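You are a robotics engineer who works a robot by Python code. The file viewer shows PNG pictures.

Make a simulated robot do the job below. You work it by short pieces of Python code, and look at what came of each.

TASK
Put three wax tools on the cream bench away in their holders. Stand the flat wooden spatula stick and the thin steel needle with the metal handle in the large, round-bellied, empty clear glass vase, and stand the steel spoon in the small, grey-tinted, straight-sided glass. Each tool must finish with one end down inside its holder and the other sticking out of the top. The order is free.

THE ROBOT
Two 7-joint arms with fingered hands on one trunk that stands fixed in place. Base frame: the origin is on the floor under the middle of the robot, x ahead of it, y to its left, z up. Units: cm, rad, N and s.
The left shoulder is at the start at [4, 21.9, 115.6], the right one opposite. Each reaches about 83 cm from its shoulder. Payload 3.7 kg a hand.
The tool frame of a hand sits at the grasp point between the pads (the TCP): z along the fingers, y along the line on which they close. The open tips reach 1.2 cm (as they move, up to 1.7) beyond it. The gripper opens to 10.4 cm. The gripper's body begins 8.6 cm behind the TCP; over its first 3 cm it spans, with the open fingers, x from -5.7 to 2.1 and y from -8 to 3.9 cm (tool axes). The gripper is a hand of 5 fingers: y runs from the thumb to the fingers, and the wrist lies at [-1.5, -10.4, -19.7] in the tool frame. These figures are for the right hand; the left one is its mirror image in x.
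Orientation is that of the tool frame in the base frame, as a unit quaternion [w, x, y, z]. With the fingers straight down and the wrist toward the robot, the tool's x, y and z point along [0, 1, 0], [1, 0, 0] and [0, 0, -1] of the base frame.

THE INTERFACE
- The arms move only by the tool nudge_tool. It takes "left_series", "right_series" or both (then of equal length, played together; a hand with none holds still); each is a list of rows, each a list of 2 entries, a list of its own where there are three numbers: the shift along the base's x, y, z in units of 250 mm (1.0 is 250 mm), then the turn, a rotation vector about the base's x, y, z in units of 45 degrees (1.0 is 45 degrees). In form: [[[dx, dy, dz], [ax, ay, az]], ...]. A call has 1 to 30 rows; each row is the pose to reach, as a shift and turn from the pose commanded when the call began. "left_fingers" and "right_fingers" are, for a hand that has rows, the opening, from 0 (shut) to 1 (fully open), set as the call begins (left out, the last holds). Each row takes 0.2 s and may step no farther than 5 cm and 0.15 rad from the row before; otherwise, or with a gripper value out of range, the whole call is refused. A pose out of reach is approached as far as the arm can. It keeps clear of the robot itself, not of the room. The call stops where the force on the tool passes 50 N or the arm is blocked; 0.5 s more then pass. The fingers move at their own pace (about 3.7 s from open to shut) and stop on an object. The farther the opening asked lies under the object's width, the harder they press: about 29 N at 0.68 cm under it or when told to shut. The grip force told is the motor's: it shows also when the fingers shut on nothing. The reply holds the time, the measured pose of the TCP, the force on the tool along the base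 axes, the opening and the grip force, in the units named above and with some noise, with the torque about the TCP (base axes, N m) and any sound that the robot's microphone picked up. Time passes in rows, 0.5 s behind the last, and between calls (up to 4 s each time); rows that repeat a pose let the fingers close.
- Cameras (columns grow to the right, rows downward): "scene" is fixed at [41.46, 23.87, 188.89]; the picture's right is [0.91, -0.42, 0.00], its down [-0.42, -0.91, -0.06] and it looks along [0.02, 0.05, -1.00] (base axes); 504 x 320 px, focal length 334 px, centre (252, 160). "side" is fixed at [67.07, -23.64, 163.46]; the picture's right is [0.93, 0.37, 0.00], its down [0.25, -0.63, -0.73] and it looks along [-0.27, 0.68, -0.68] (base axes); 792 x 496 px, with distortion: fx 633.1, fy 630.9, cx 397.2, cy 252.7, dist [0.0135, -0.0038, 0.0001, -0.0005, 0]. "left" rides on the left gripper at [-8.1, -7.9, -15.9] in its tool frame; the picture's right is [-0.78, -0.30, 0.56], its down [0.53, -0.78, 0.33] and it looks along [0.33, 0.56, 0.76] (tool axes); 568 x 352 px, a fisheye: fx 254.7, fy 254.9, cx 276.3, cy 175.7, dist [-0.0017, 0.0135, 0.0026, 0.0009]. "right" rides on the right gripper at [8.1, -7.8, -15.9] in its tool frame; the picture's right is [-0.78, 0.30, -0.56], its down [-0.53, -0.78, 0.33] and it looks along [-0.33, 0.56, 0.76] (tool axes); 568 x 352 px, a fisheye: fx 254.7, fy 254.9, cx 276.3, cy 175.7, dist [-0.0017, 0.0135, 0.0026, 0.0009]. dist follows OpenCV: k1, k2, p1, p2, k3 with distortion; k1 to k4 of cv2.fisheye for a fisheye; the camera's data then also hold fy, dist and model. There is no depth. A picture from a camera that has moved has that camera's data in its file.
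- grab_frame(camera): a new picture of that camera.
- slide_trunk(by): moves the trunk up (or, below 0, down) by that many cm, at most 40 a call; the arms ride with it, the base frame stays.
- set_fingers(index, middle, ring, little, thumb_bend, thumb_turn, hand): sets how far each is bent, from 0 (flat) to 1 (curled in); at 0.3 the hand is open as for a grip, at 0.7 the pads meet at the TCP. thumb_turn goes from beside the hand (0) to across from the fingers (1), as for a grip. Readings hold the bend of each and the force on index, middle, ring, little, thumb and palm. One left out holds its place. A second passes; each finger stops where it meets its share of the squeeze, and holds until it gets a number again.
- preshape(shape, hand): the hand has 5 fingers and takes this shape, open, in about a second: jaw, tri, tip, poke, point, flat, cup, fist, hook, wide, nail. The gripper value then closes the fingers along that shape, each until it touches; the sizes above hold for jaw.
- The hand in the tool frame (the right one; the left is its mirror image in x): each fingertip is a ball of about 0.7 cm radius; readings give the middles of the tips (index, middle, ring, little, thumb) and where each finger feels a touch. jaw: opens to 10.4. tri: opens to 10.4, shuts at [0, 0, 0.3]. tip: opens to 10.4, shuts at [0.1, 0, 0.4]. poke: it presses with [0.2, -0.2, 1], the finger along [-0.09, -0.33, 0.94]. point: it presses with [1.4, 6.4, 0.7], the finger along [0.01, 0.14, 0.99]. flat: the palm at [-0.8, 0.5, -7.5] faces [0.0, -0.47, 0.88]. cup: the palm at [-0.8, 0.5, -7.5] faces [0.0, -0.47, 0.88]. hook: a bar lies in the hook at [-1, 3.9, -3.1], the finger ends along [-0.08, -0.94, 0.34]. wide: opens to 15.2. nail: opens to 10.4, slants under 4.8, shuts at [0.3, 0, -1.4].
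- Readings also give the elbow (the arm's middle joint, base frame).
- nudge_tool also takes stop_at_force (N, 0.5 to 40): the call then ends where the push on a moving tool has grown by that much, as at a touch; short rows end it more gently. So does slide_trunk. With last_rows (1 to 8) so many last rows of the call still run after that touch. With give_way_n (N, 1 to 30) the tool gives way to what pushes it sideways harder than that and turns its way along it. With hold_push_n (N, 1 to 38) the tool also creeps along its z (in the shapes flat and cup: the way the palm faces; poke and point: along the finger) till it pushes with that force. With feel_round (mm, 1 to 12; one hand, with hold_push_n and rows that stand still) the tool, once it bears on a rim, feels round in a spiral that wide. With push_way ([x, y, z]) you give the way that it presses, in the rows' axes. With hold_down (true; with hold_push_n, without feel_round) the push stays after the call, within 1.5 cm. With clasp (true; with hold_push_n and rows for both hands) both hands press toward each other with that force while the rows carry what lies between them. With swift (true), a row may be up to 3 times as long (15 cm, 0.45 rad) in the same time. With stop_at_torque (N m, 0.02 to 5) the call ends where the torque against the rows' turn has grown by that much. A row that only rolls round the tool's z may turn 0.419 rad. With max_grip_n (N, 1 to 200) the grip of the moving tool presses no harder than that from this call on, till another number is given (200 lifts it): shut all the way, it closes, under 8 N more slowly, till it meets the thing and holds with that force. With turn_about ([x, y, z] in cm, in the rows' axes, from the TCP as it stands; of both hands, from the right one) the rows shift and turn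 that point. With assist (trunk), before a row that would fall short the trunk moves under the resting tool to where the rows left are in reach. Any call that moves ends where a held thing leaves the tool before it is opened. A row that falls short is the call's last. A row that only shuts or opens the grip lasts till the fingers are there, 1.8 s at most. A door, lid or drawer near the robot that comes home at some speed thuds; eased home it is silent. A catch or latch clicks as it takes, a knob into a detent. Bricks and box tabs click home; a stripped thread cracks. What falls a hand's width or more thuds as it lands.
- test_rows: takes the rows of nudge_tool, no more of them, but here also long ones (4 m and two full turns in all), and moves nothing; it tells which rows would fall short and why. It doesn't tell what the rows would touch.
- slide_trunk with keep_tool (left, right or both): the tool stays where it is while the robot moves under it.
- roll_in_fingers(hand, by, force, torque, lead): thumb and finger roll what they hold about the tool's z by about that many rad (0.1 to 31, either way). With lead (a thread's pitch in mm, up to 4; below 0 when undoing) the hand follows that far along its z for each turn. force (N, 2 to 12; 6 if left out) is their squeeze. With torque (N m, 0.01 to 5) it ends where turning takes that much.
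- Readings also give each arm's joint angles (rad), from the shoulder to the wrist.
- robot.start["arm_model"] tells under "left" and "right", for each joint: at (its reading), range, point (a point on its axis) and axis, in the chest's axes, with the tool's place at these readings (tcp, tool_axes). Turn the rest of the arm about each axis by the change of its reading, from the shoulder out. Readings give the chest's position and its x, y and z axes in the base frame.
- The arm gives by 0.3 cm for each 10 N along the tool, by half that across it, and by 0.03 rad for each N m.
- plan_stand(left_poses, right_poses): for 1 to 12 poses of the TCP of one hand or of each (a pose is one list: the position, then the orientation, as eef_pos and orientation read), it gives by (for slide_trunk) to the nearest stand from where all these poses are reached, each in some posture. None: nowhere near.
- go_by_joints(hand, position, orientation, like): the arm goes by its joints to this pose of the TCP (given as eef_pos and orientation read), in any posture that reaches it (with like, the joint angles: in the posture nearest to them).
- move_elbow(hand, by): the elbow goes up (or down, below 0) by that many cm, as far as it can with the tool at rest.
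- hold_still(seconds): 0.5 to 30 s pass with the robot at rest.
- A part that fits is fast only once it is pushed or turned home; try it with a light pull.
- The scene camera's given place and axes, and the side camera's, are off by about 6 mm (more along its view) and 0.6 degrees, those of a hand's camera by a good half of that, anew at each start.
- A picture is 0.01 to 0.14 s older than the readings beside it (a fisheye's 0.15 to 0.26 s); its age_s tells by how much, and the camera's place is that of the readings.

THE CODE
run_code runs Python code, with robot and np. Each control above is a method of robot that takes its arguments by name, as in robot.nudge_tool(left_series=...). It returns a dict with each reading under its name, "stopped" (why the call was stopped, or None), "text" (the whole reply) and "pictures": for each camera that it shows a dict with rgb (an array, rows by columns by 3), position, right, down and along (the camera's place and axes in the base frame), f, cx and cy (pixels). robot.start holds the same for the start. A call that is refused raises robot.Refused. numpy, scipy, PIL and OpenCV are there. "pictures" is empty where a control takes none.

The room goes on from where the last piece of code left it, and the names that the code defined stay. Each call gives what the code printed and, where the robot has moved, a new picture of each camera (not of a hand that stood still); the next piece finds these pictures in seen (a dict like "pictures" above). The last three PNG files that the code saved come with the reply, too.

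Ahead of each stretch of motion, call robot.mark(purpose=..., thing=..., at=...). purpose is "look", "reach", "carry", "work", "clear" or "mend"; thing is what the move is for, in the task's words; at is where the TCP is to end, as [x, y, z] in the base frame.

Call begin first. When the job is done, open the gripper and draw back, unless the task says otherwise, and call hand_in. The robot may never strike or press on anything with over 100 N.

Request:
begin()

```text
The code runs in /workdir/runs/start0.
time_s: 0.0
left_eef_pos: [27.75, 37.06, 118.54]
left_orientation: [0.0, 0.706, 0.708, -0.001]
left_force: [-0.3, 0.1, -0.5]
left_ft_torque: [0.03, -0.02, -0.01]
left_opening: 10.36
left_grasp_force: 0.0
left_shape: jaw
left_bend: [0.3, 0.3, 0.3, 0.3, 0.3, 0.97]
left_finger forces: [0.0, 0.0, 0.1, 0.0, 0.1, 0.0]
left_fingertips: [[-0.64, 5.8, 0.37], [1.08, 5.93, 0.45], [2.79, 5.95, 0.08], [4.3, 5.78, -1.93], [0.02, -5.89, 0.12]]
left_joint angles: [0.995, 1.932, -0.173, 2.208, 1.958, -1.522, 0.536]
left_elbow: [-4.13, 51.63, 123.17]
right_eef_pos: [42.68, 1.06, 113.51]
right_orientation: [-0.001, 0.707, 0.707, 0.001]
right_force: [0.5, -0.4, -0.1]
right_ft_torque: [0.01, 0.02, 0.04]
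right_opening: 10.39
right_grasp_force: 0.0
right_shape: jaw
right_bend: [0.3, 0.3, 0.3, 0.3, 0.3, 0.97]
right_finger forces: [0.0, 0.0, 0.0, 0.1, 0.0, 0.1]
right_fingertips: [[0.59, 5.76, 0.26], [-1.08, 5.89, 0.4], [-2.86, 5.88, -0.02], [-4.31, 5.74, -1.85], [0.04, -5.96, 0.21]]
right_joint angles: [2.142, 0.318, -1.578, 1.873, -1.648, 1.562, -1.585]
right_elbow: [29.79, -29.76, 132.22]
trunk travel left (down, up): [-39.3, 7.9]
chest position: [-0.0, 0.24, 115.49]
chest axes: [[1.0, 0.0, -0.0006], [0.0, 1.0, -0.0017], [0.0006, 0.0017, 1.0]]
at 0 s; pictures: scene, right, left, side
```

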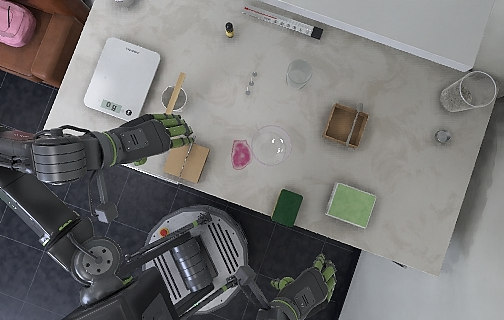

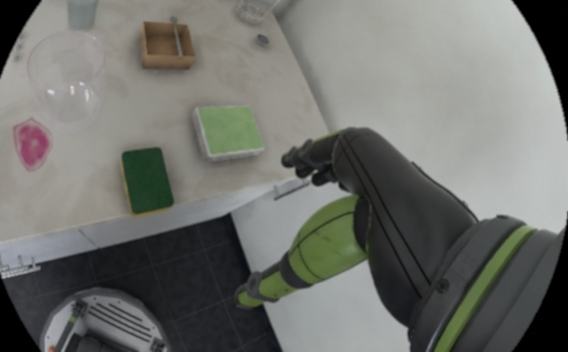

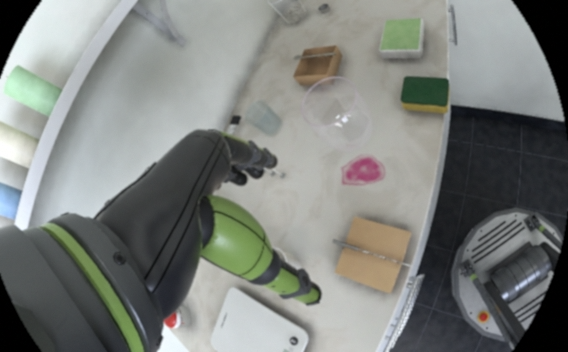

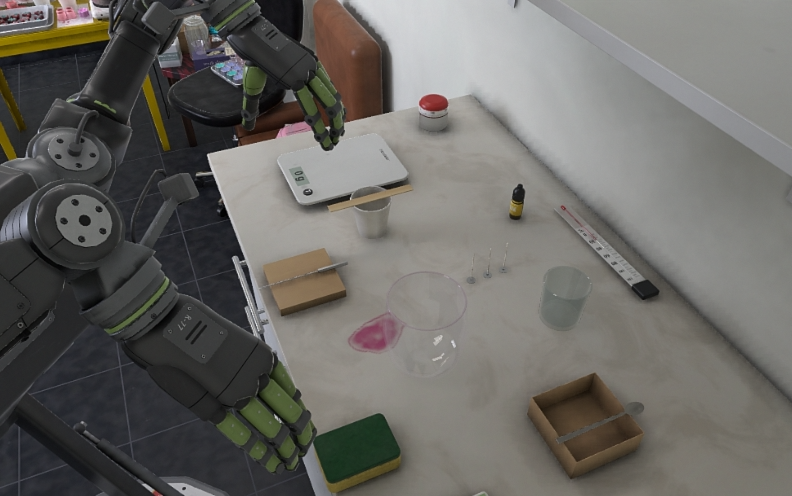

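```python
import cv2, json
from PIL import Image
S=robot.start
print(S.keys())
P=S['pictures']
for k,v in P.items():
    print(k,{a:(b if a!='rgb' else b.shape) for a,b in v.items()})
print(S['arm_model'])
def crop(pic,x0,y0,x1,y1,s,name,grid=None):
    im=pic['rgb'][y0:y1,x0:x1]
    im=cv2.resize(im,None,fx=s,fy=s,interpolation=cv2.INTER_CUBIC)
    im=np.ascontiguousarray(im)
    if grid:
        for x in range((x0//grid+1)*grid,x1,grid):
            X=int((x-x0+0.5)*s); cv2.line(im,(X,0),(X,8),(255,255,0),1); cv2.putText(im,str(x),(X-12,20),0,0.4,(255,255,0),1)
        for y in range((y0//grid+1)*grid,y1,grid):
            Y=int((y-y0+0.5)*s); cv2.line(im,(0,Y),(8,Y),(255,255,0),1); cv2.putText(im,str(y),(10,Y+4),0,0.4,(255,255,0),1)
    Image.fromarray(im).save(name)
crop(P['scene'],0,0,504,320,3,'a.png',20)
crop(P['side'],240,160,540,400,5,'b.png',20)
crop(P['side'],480,240,700,490,5,'c.png',20)
```

```text
dict_keys(['stopped', 'text', 'time_s', 'left_eef_pos', 'left_orientation', 'left_force', 'left_ft_torque', 'left_opening', 'left_grasp_force', 'left_shape', 'left_bend', 'left_finger forces', 'left_fingertips', 'left_joint angles', 'left_elbow', 'right_eef_pos', 'right_orientation', 'right_force', 'right_ft_torque', 'right_opening', 'right_grasp_force', 'right_shape', 'right_bend', 'right_finger forces', 'right_fingertips', 'right_joint angles', 'right_elbow', 'trunk travel left (down, up)', 'chest position', 'chest axes', 'pictures', 'arm_model'])
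scene {'position': array([ 41.46,  23.87, 188.89]), 'right': array([ 0.9082, -0.4185,  0.    ]), 'down': array([-0.4178, -0.9067, -0.0579]), 'along': array([ 0.0242,  0.0526, -0.9983]), 'f': 334.3, 'cx': 252.0, 'cy': 160.0, 'age_s': 0.126, 'rgb': (320, 504, 3)}
right {'position': array([ 34.76,   9.18, 129.43]), 'right': array([ 0.2954, -0.7759,  0.5574]), 'down': array([-0.777 , -0.5345, -0.3323]), 'along': array([ 0.5559, -0.335 , -0.7608]), 'f': 254.7, 'cx': 276.3, 'cy': 175.7, 'fy': 254.9, 'dist': array([-0.0017,  0.0135,  0.0026,  0.0009]), 'model': 'fisheye', 'age_s': 0.228, 'rgb': (352, 568, 3)}
left {'position': array([ 19.91,  28.9 , 134.33]), 'right': array([-0.2948, -0.7782, -0.5544]), 'down': array([-0.7776,  0.5326, -0.3341]), 'along': array([ 0.5553,  0.3327, -0.7623]), 'f': 254.7, 'cx': 276.3, 'cy': 175.7, 'fy': 254.9, 'dist': array([-0.0017,  0.0135,  0.0026,  0.0009]), 'model': 'fisheye', 'age_s': 0.216, 'rgb': (352, 568, 3)}
side {'position': array([ 67.07, -23.64, 163.46]), 'right': array([0.9281, 0.3724, 0.    ]), 'down': array([ 0.2541, -0.6333, -0.731 ]), 'along': array([-0.2723,  0.6784, -0.6824]), 'f': 633.1, 'cx': 397.2, 'cy': 252.7, 'fy': 630.9, 'dist': array([ 0.0135, -0.0038,  0.0001, -0.0005,  0.    ]), 'model': 'radial', 'age_s': 0.113, 'rgb': (496, 792, 3)}
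{'left': {'at': [0.99519, 1.93278, -0.17296, 2.20871, 1.95774, -1.52123, 0.53494], 'range': [[-1.15192, 2.96706], [-0.40143, 2.56563], [-2.56563, 2.56563], [0.03491, 2.51327], [-2.86234, 2.86234], [-2.00713, 2.00713], [-3.00197, 3.00197]], 'point': [[3.93, 14.86, 0.09], [3.93, 21.71, 0.1], [1.1, 30.61, 1.95], [-4.15, 51.49, 7.74], [2.88, 48.29, 13.41], [17.13, 38.16, 22.93], [20.45, 38.17, 18.55]], 'axis': [[0.0, -1.0, -0.0017], [0.5439, -0.0015, 0.8392], [0.2972, -0.9349, -0.1942], [0.6795, 0.3499, -0.6449], [-0.7159, 0.5088, -0.4782], [-0.4052, -0.8605, -0.3089], [-0.6034, -0.0021, 0.7974]], 'slides': [False, False, False, False, False, False, False], 'tcp': [27.61, 36.71, 3.23], 'tool_axes': [[-0.0015, 1.0, 0.0014], [1.0, 0.0015, 0.002], [0.002, 0.0014, -1.0]]}, 'right': {'at': [2.14169, 0.31835, -1.57743, 1.87291, -1.64777, 1.56259, -1.58546], 'range': [[-1.15192, 2.96706], [-0.40143, 2.56563], [-2.56563, 2.56563], [0.03491, 2.51327], [-2.86234, 2.86234], [-2.00713, 2.00713], [-3.00197, 3.00197]], 'point': [[3.93, -15.26, 0.03], [3.93, -22.11, 0.02], [11.53, -25.1, 4.91], [29.8, -30.17, 16.63], [31.65, -20.84, 17.76], [31.99, -0.93, 17.86], [35.3, -0.92, 13.47]], 'axis': [[0.0, -1.0, -0.0017], [0.5409, 0.0015, -0.8411], [0.7989, -0.3139, 0.5131], [-0.5391, 0.0049, 0.8422], [0.017, 0.9998, 0.0051], [-0.7981, 0.0167, -0.6023], [0.6024, 0.002, -0.7982]], 'slides': [False, False, False, False, False, False, False], 'tcp': [42.45, 0.62, -1.85], 'tool_axes': [[0.0004, 1.0, 0.0028], [1.0, -0.0004, 0.0008], [0.0008, 0.0028, -1.0]]}}
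at 0 s; pictures: a.png, b.png, c.png
```

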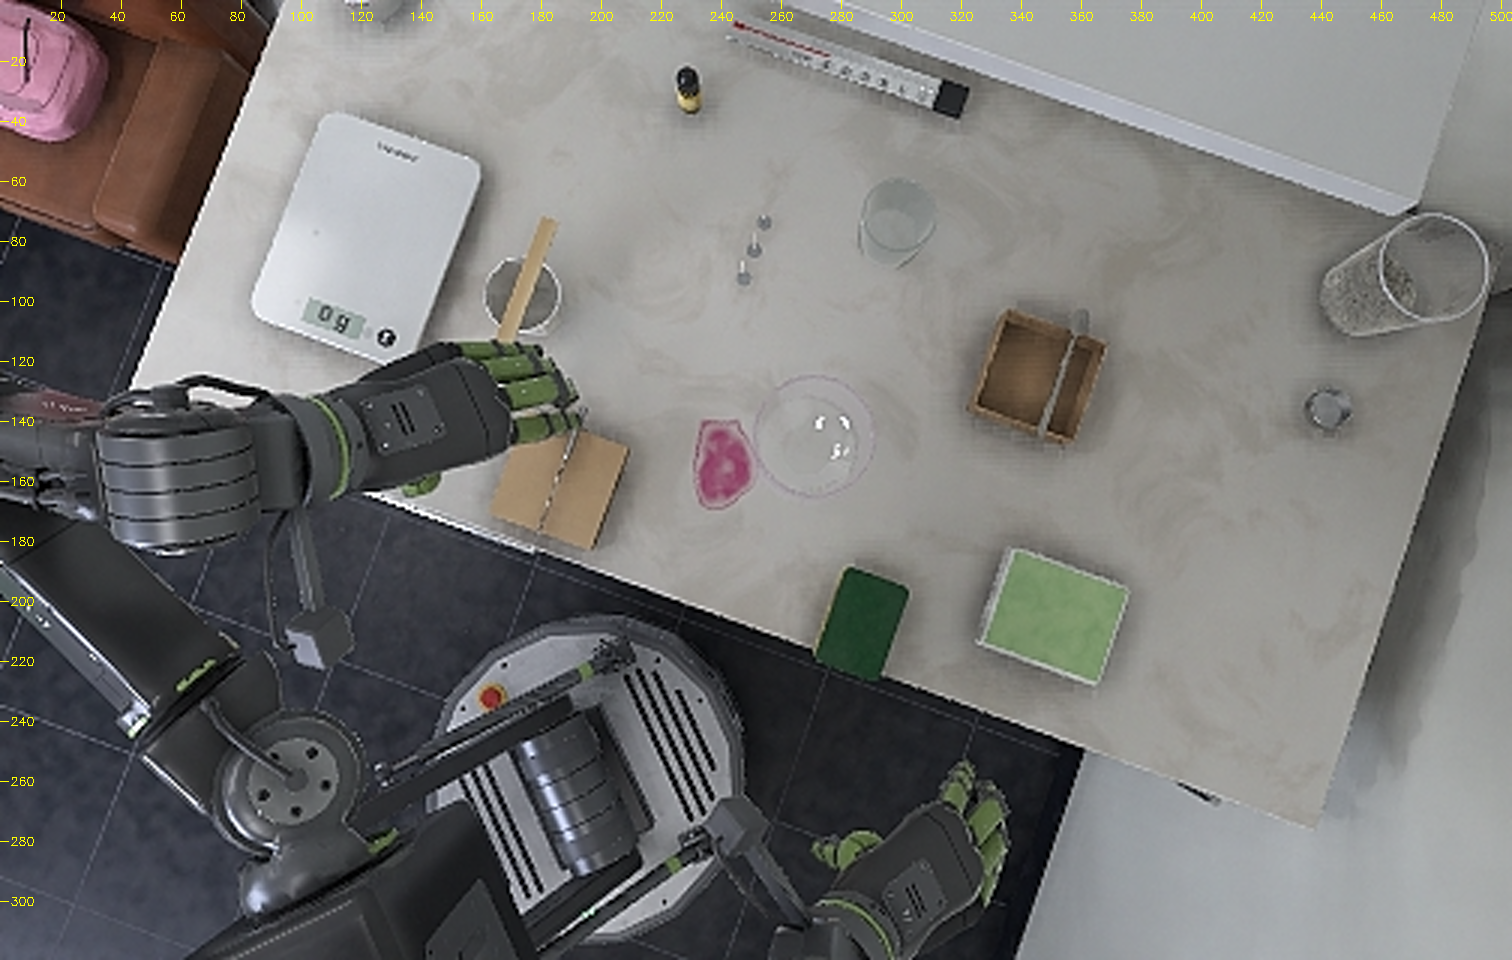

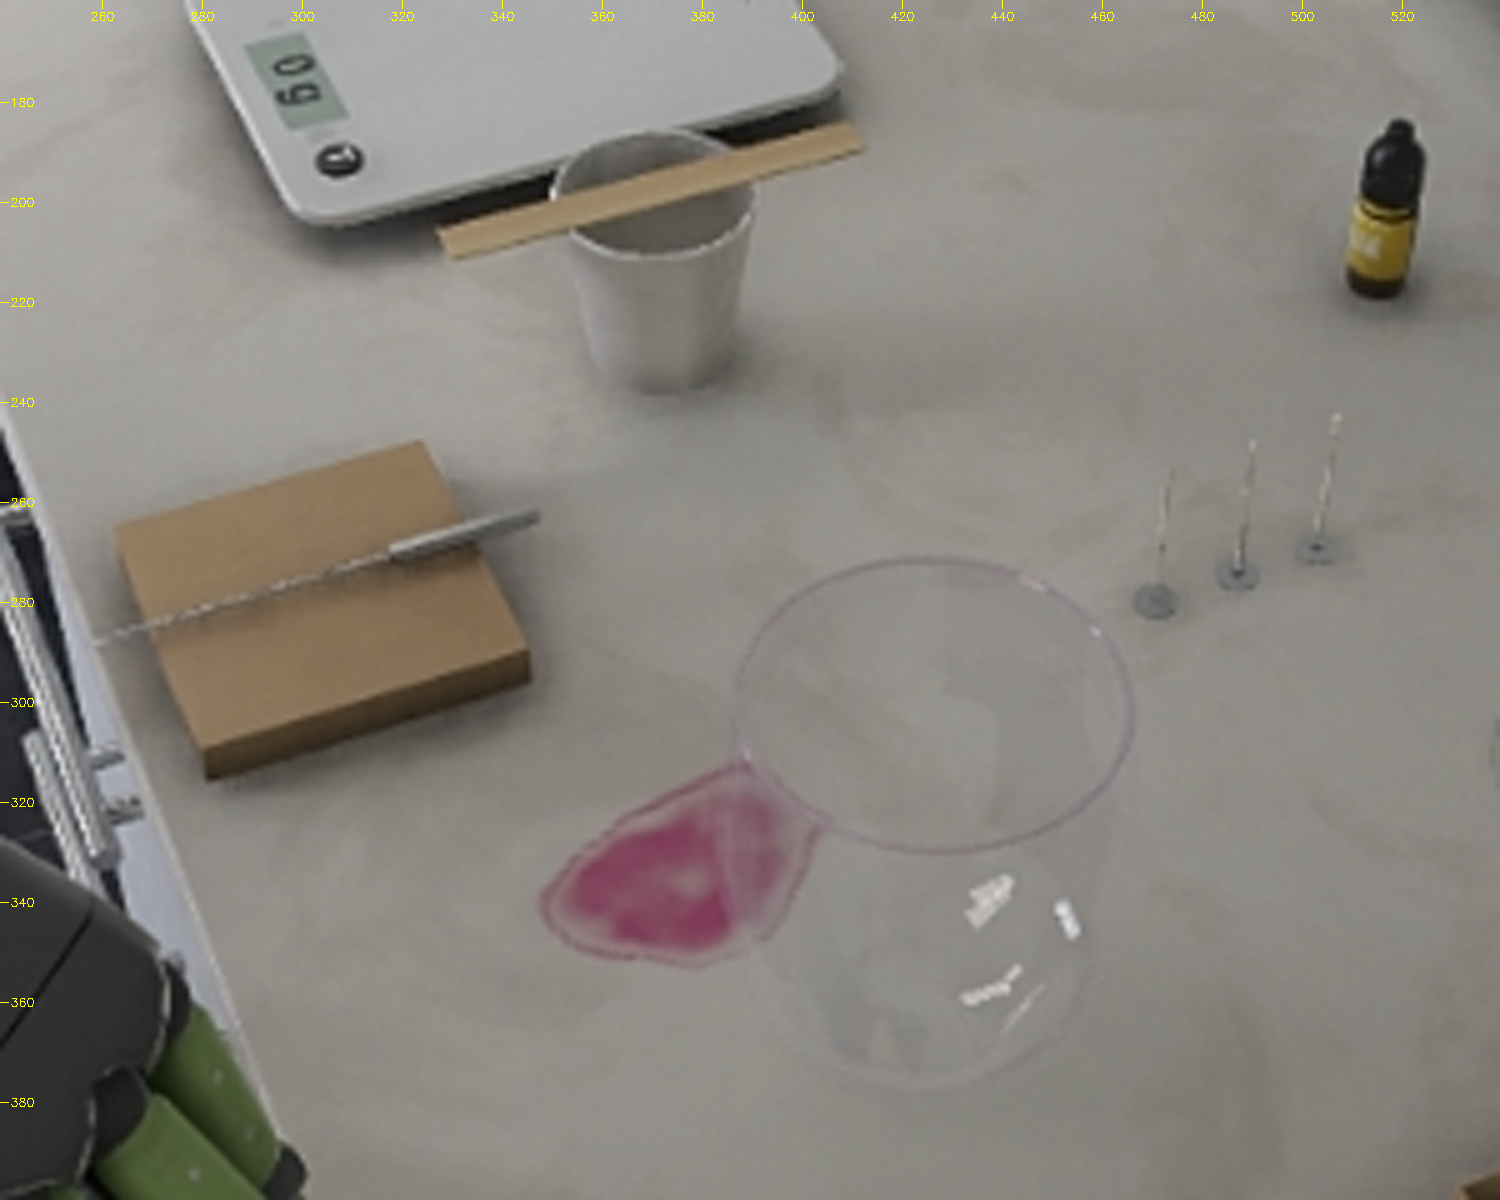

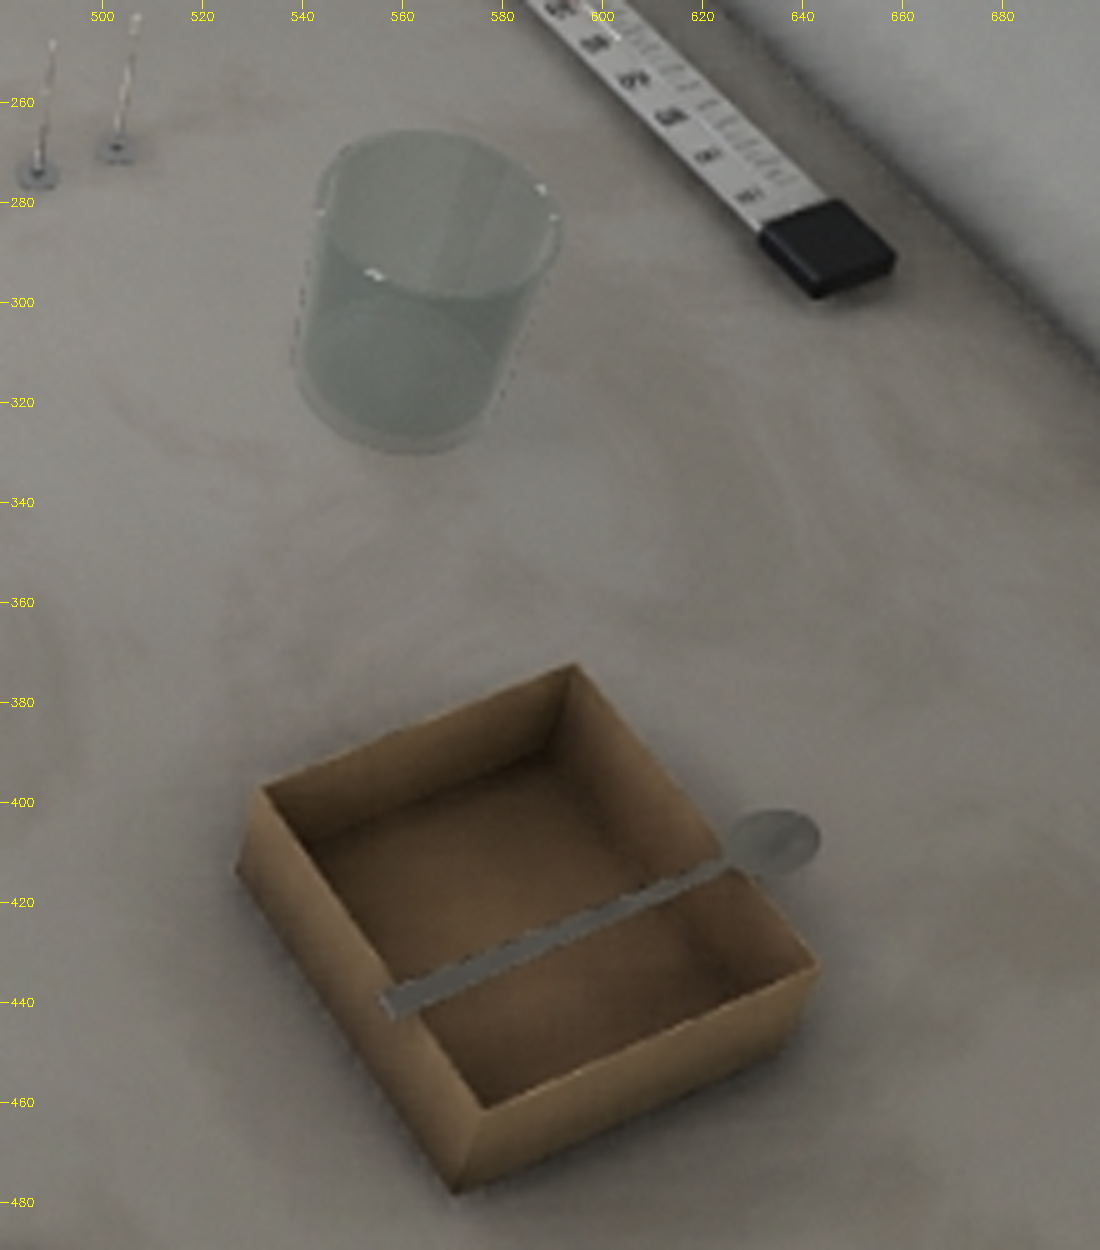

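```python
from scipy.spatial.transform import Rotation as Rot
from scipy.optimize import least_squares
def grab(cam,n=6):
    ims=[];r=None
    for i in range(n):
        r=robot.grab_frame(camera=cam)
        p=r['pictures'][cam]
        ims.append(p['rgb'].astype(float))
    p=dict(p); p['rgb']=np.clip(np.mean(ims,0),0,255).astype(np.uint8)
    return p
A={c:grab(c) for c in ['scene','side','left','right']}
def Kof(p): return np.array([[p['f'],0,p['cx']],[0,p.get('fy',p['f']),p['cy']],[0,0,1.]])
def Rof(p): return np.array([p['right'],p['down'],p['along']],float)
def ray(p,u,v):
    K=Kof(p); pt=np.array([[[u,v]]],float)
    if p.get('model')=='fisheye': n=cv2.fisheye.undistortPoints(pt,K,np.array(p['dist'],float))[0,0]
    elif p.get('model')=='radial': n=cv2.undistortPoints(pt,K,np.array(p['dist'],float))[0,0]
    else: n=np.array([(u-p['cx'])/p['f'],(v-p['cy'])/p['f']])
    d=Rof(p).T@np.array([n[0],n[1],1]); return np.array(p['position'],float),d/np.linalg.norm(d)
def proj(p,X):
    X=np.atleast_2d(np.array(X,float)); c=(X-np.array(p['position']))@Rof(p).T
    K=Kof(p)
    if p.get('model')=='fisheye': return cv2.fisheye.projectPoints(c[None],np.zeros(3),np.zeros(3),K,np.array(p['dist'],float))[0][0]
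    if p.get('model')=='radial': return cv2.projectPoints(c,np.zeros(3),np.zeros(3),K,np.array(p['dist'],float))[0][:,0]
    return (c[:,:2]/c[:,2:])*p['f']+[p['cx'],p['cy']]
def tri(obs):
    M=np.zeros((3,3));b=np.zeros(3);rs=[]
    for p,u,v in obs:
        o,d=ray(p,u,v); Q=np.eye(3)-np.outer(d,d); M+=Q;b+=Q@o;rs.append((o,Q))
    X=np.linalg.solve(M,b); return X,[round(float(np.linalg.norm(Q@(X-o))),2) for o,Q in rs]
def onz(p,u,v,z):
    o,d=ray(p,u,v); return o+d*(z-o[2])/d[2]
np.set_printoptions(precision=2,suppress=True,linewidth=160)
crop(A['left'],220,0,480,180,6,'a.png',20)
crop(A['left'],220,170,480,352,6,'b.png',20)
crop(A['right'],0,0,290,230,5,'c.png',20)
```

```text
at 0 s; pictures: a.png, b.png, c.png
```

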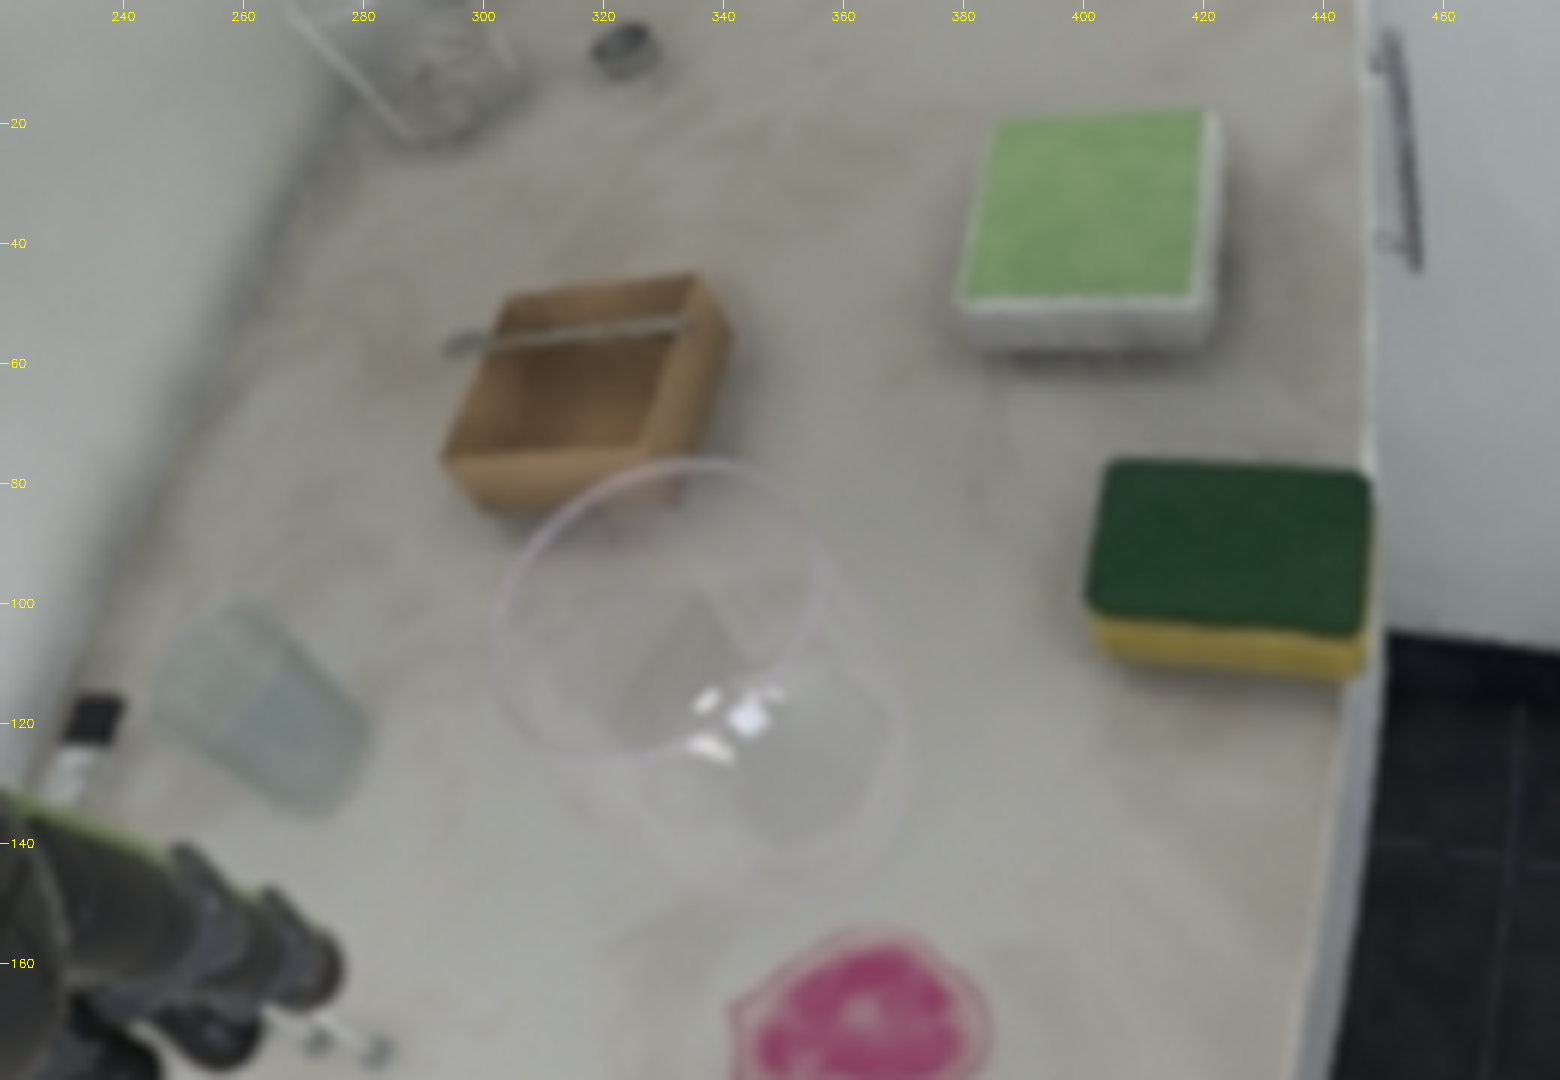

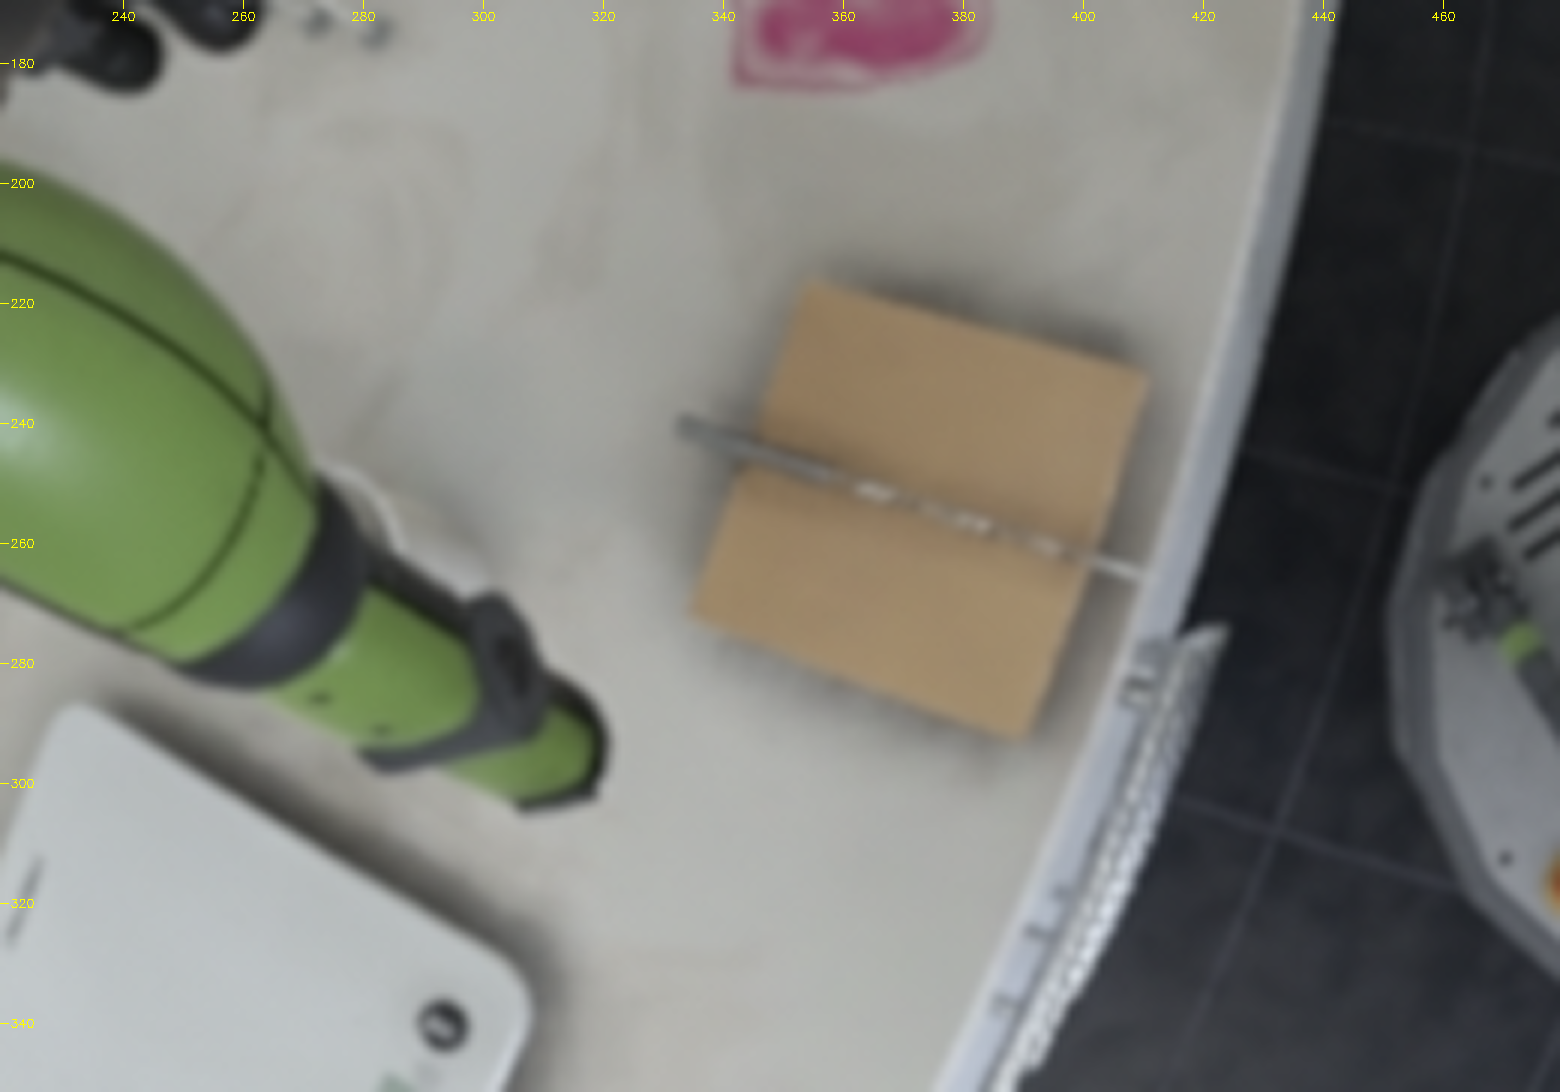

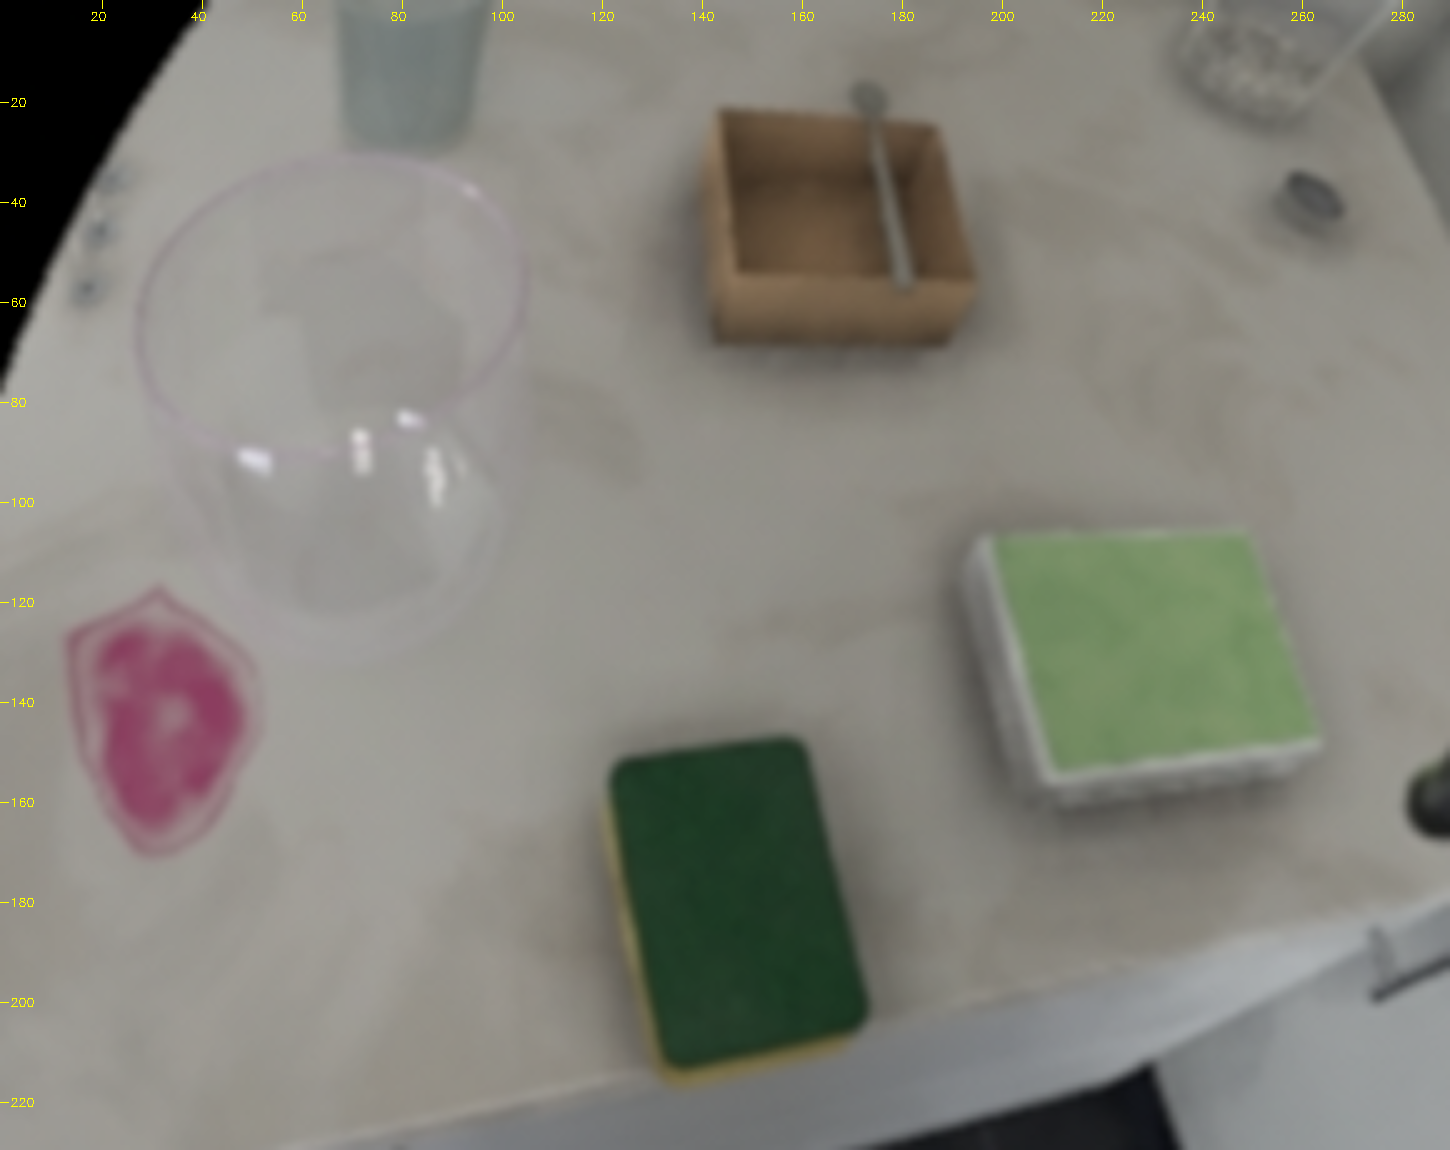

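```python
crop(A['scene'],110,55,270,195,9,'a.png',10)
crop(A['scene'],240,50,390,235,8,'b.png',10)
crop(A['side'],200,80,792,496,2.6,'c.png',20)
```

```text
at 0 s; pictures: a.png, b.png, c.png
```

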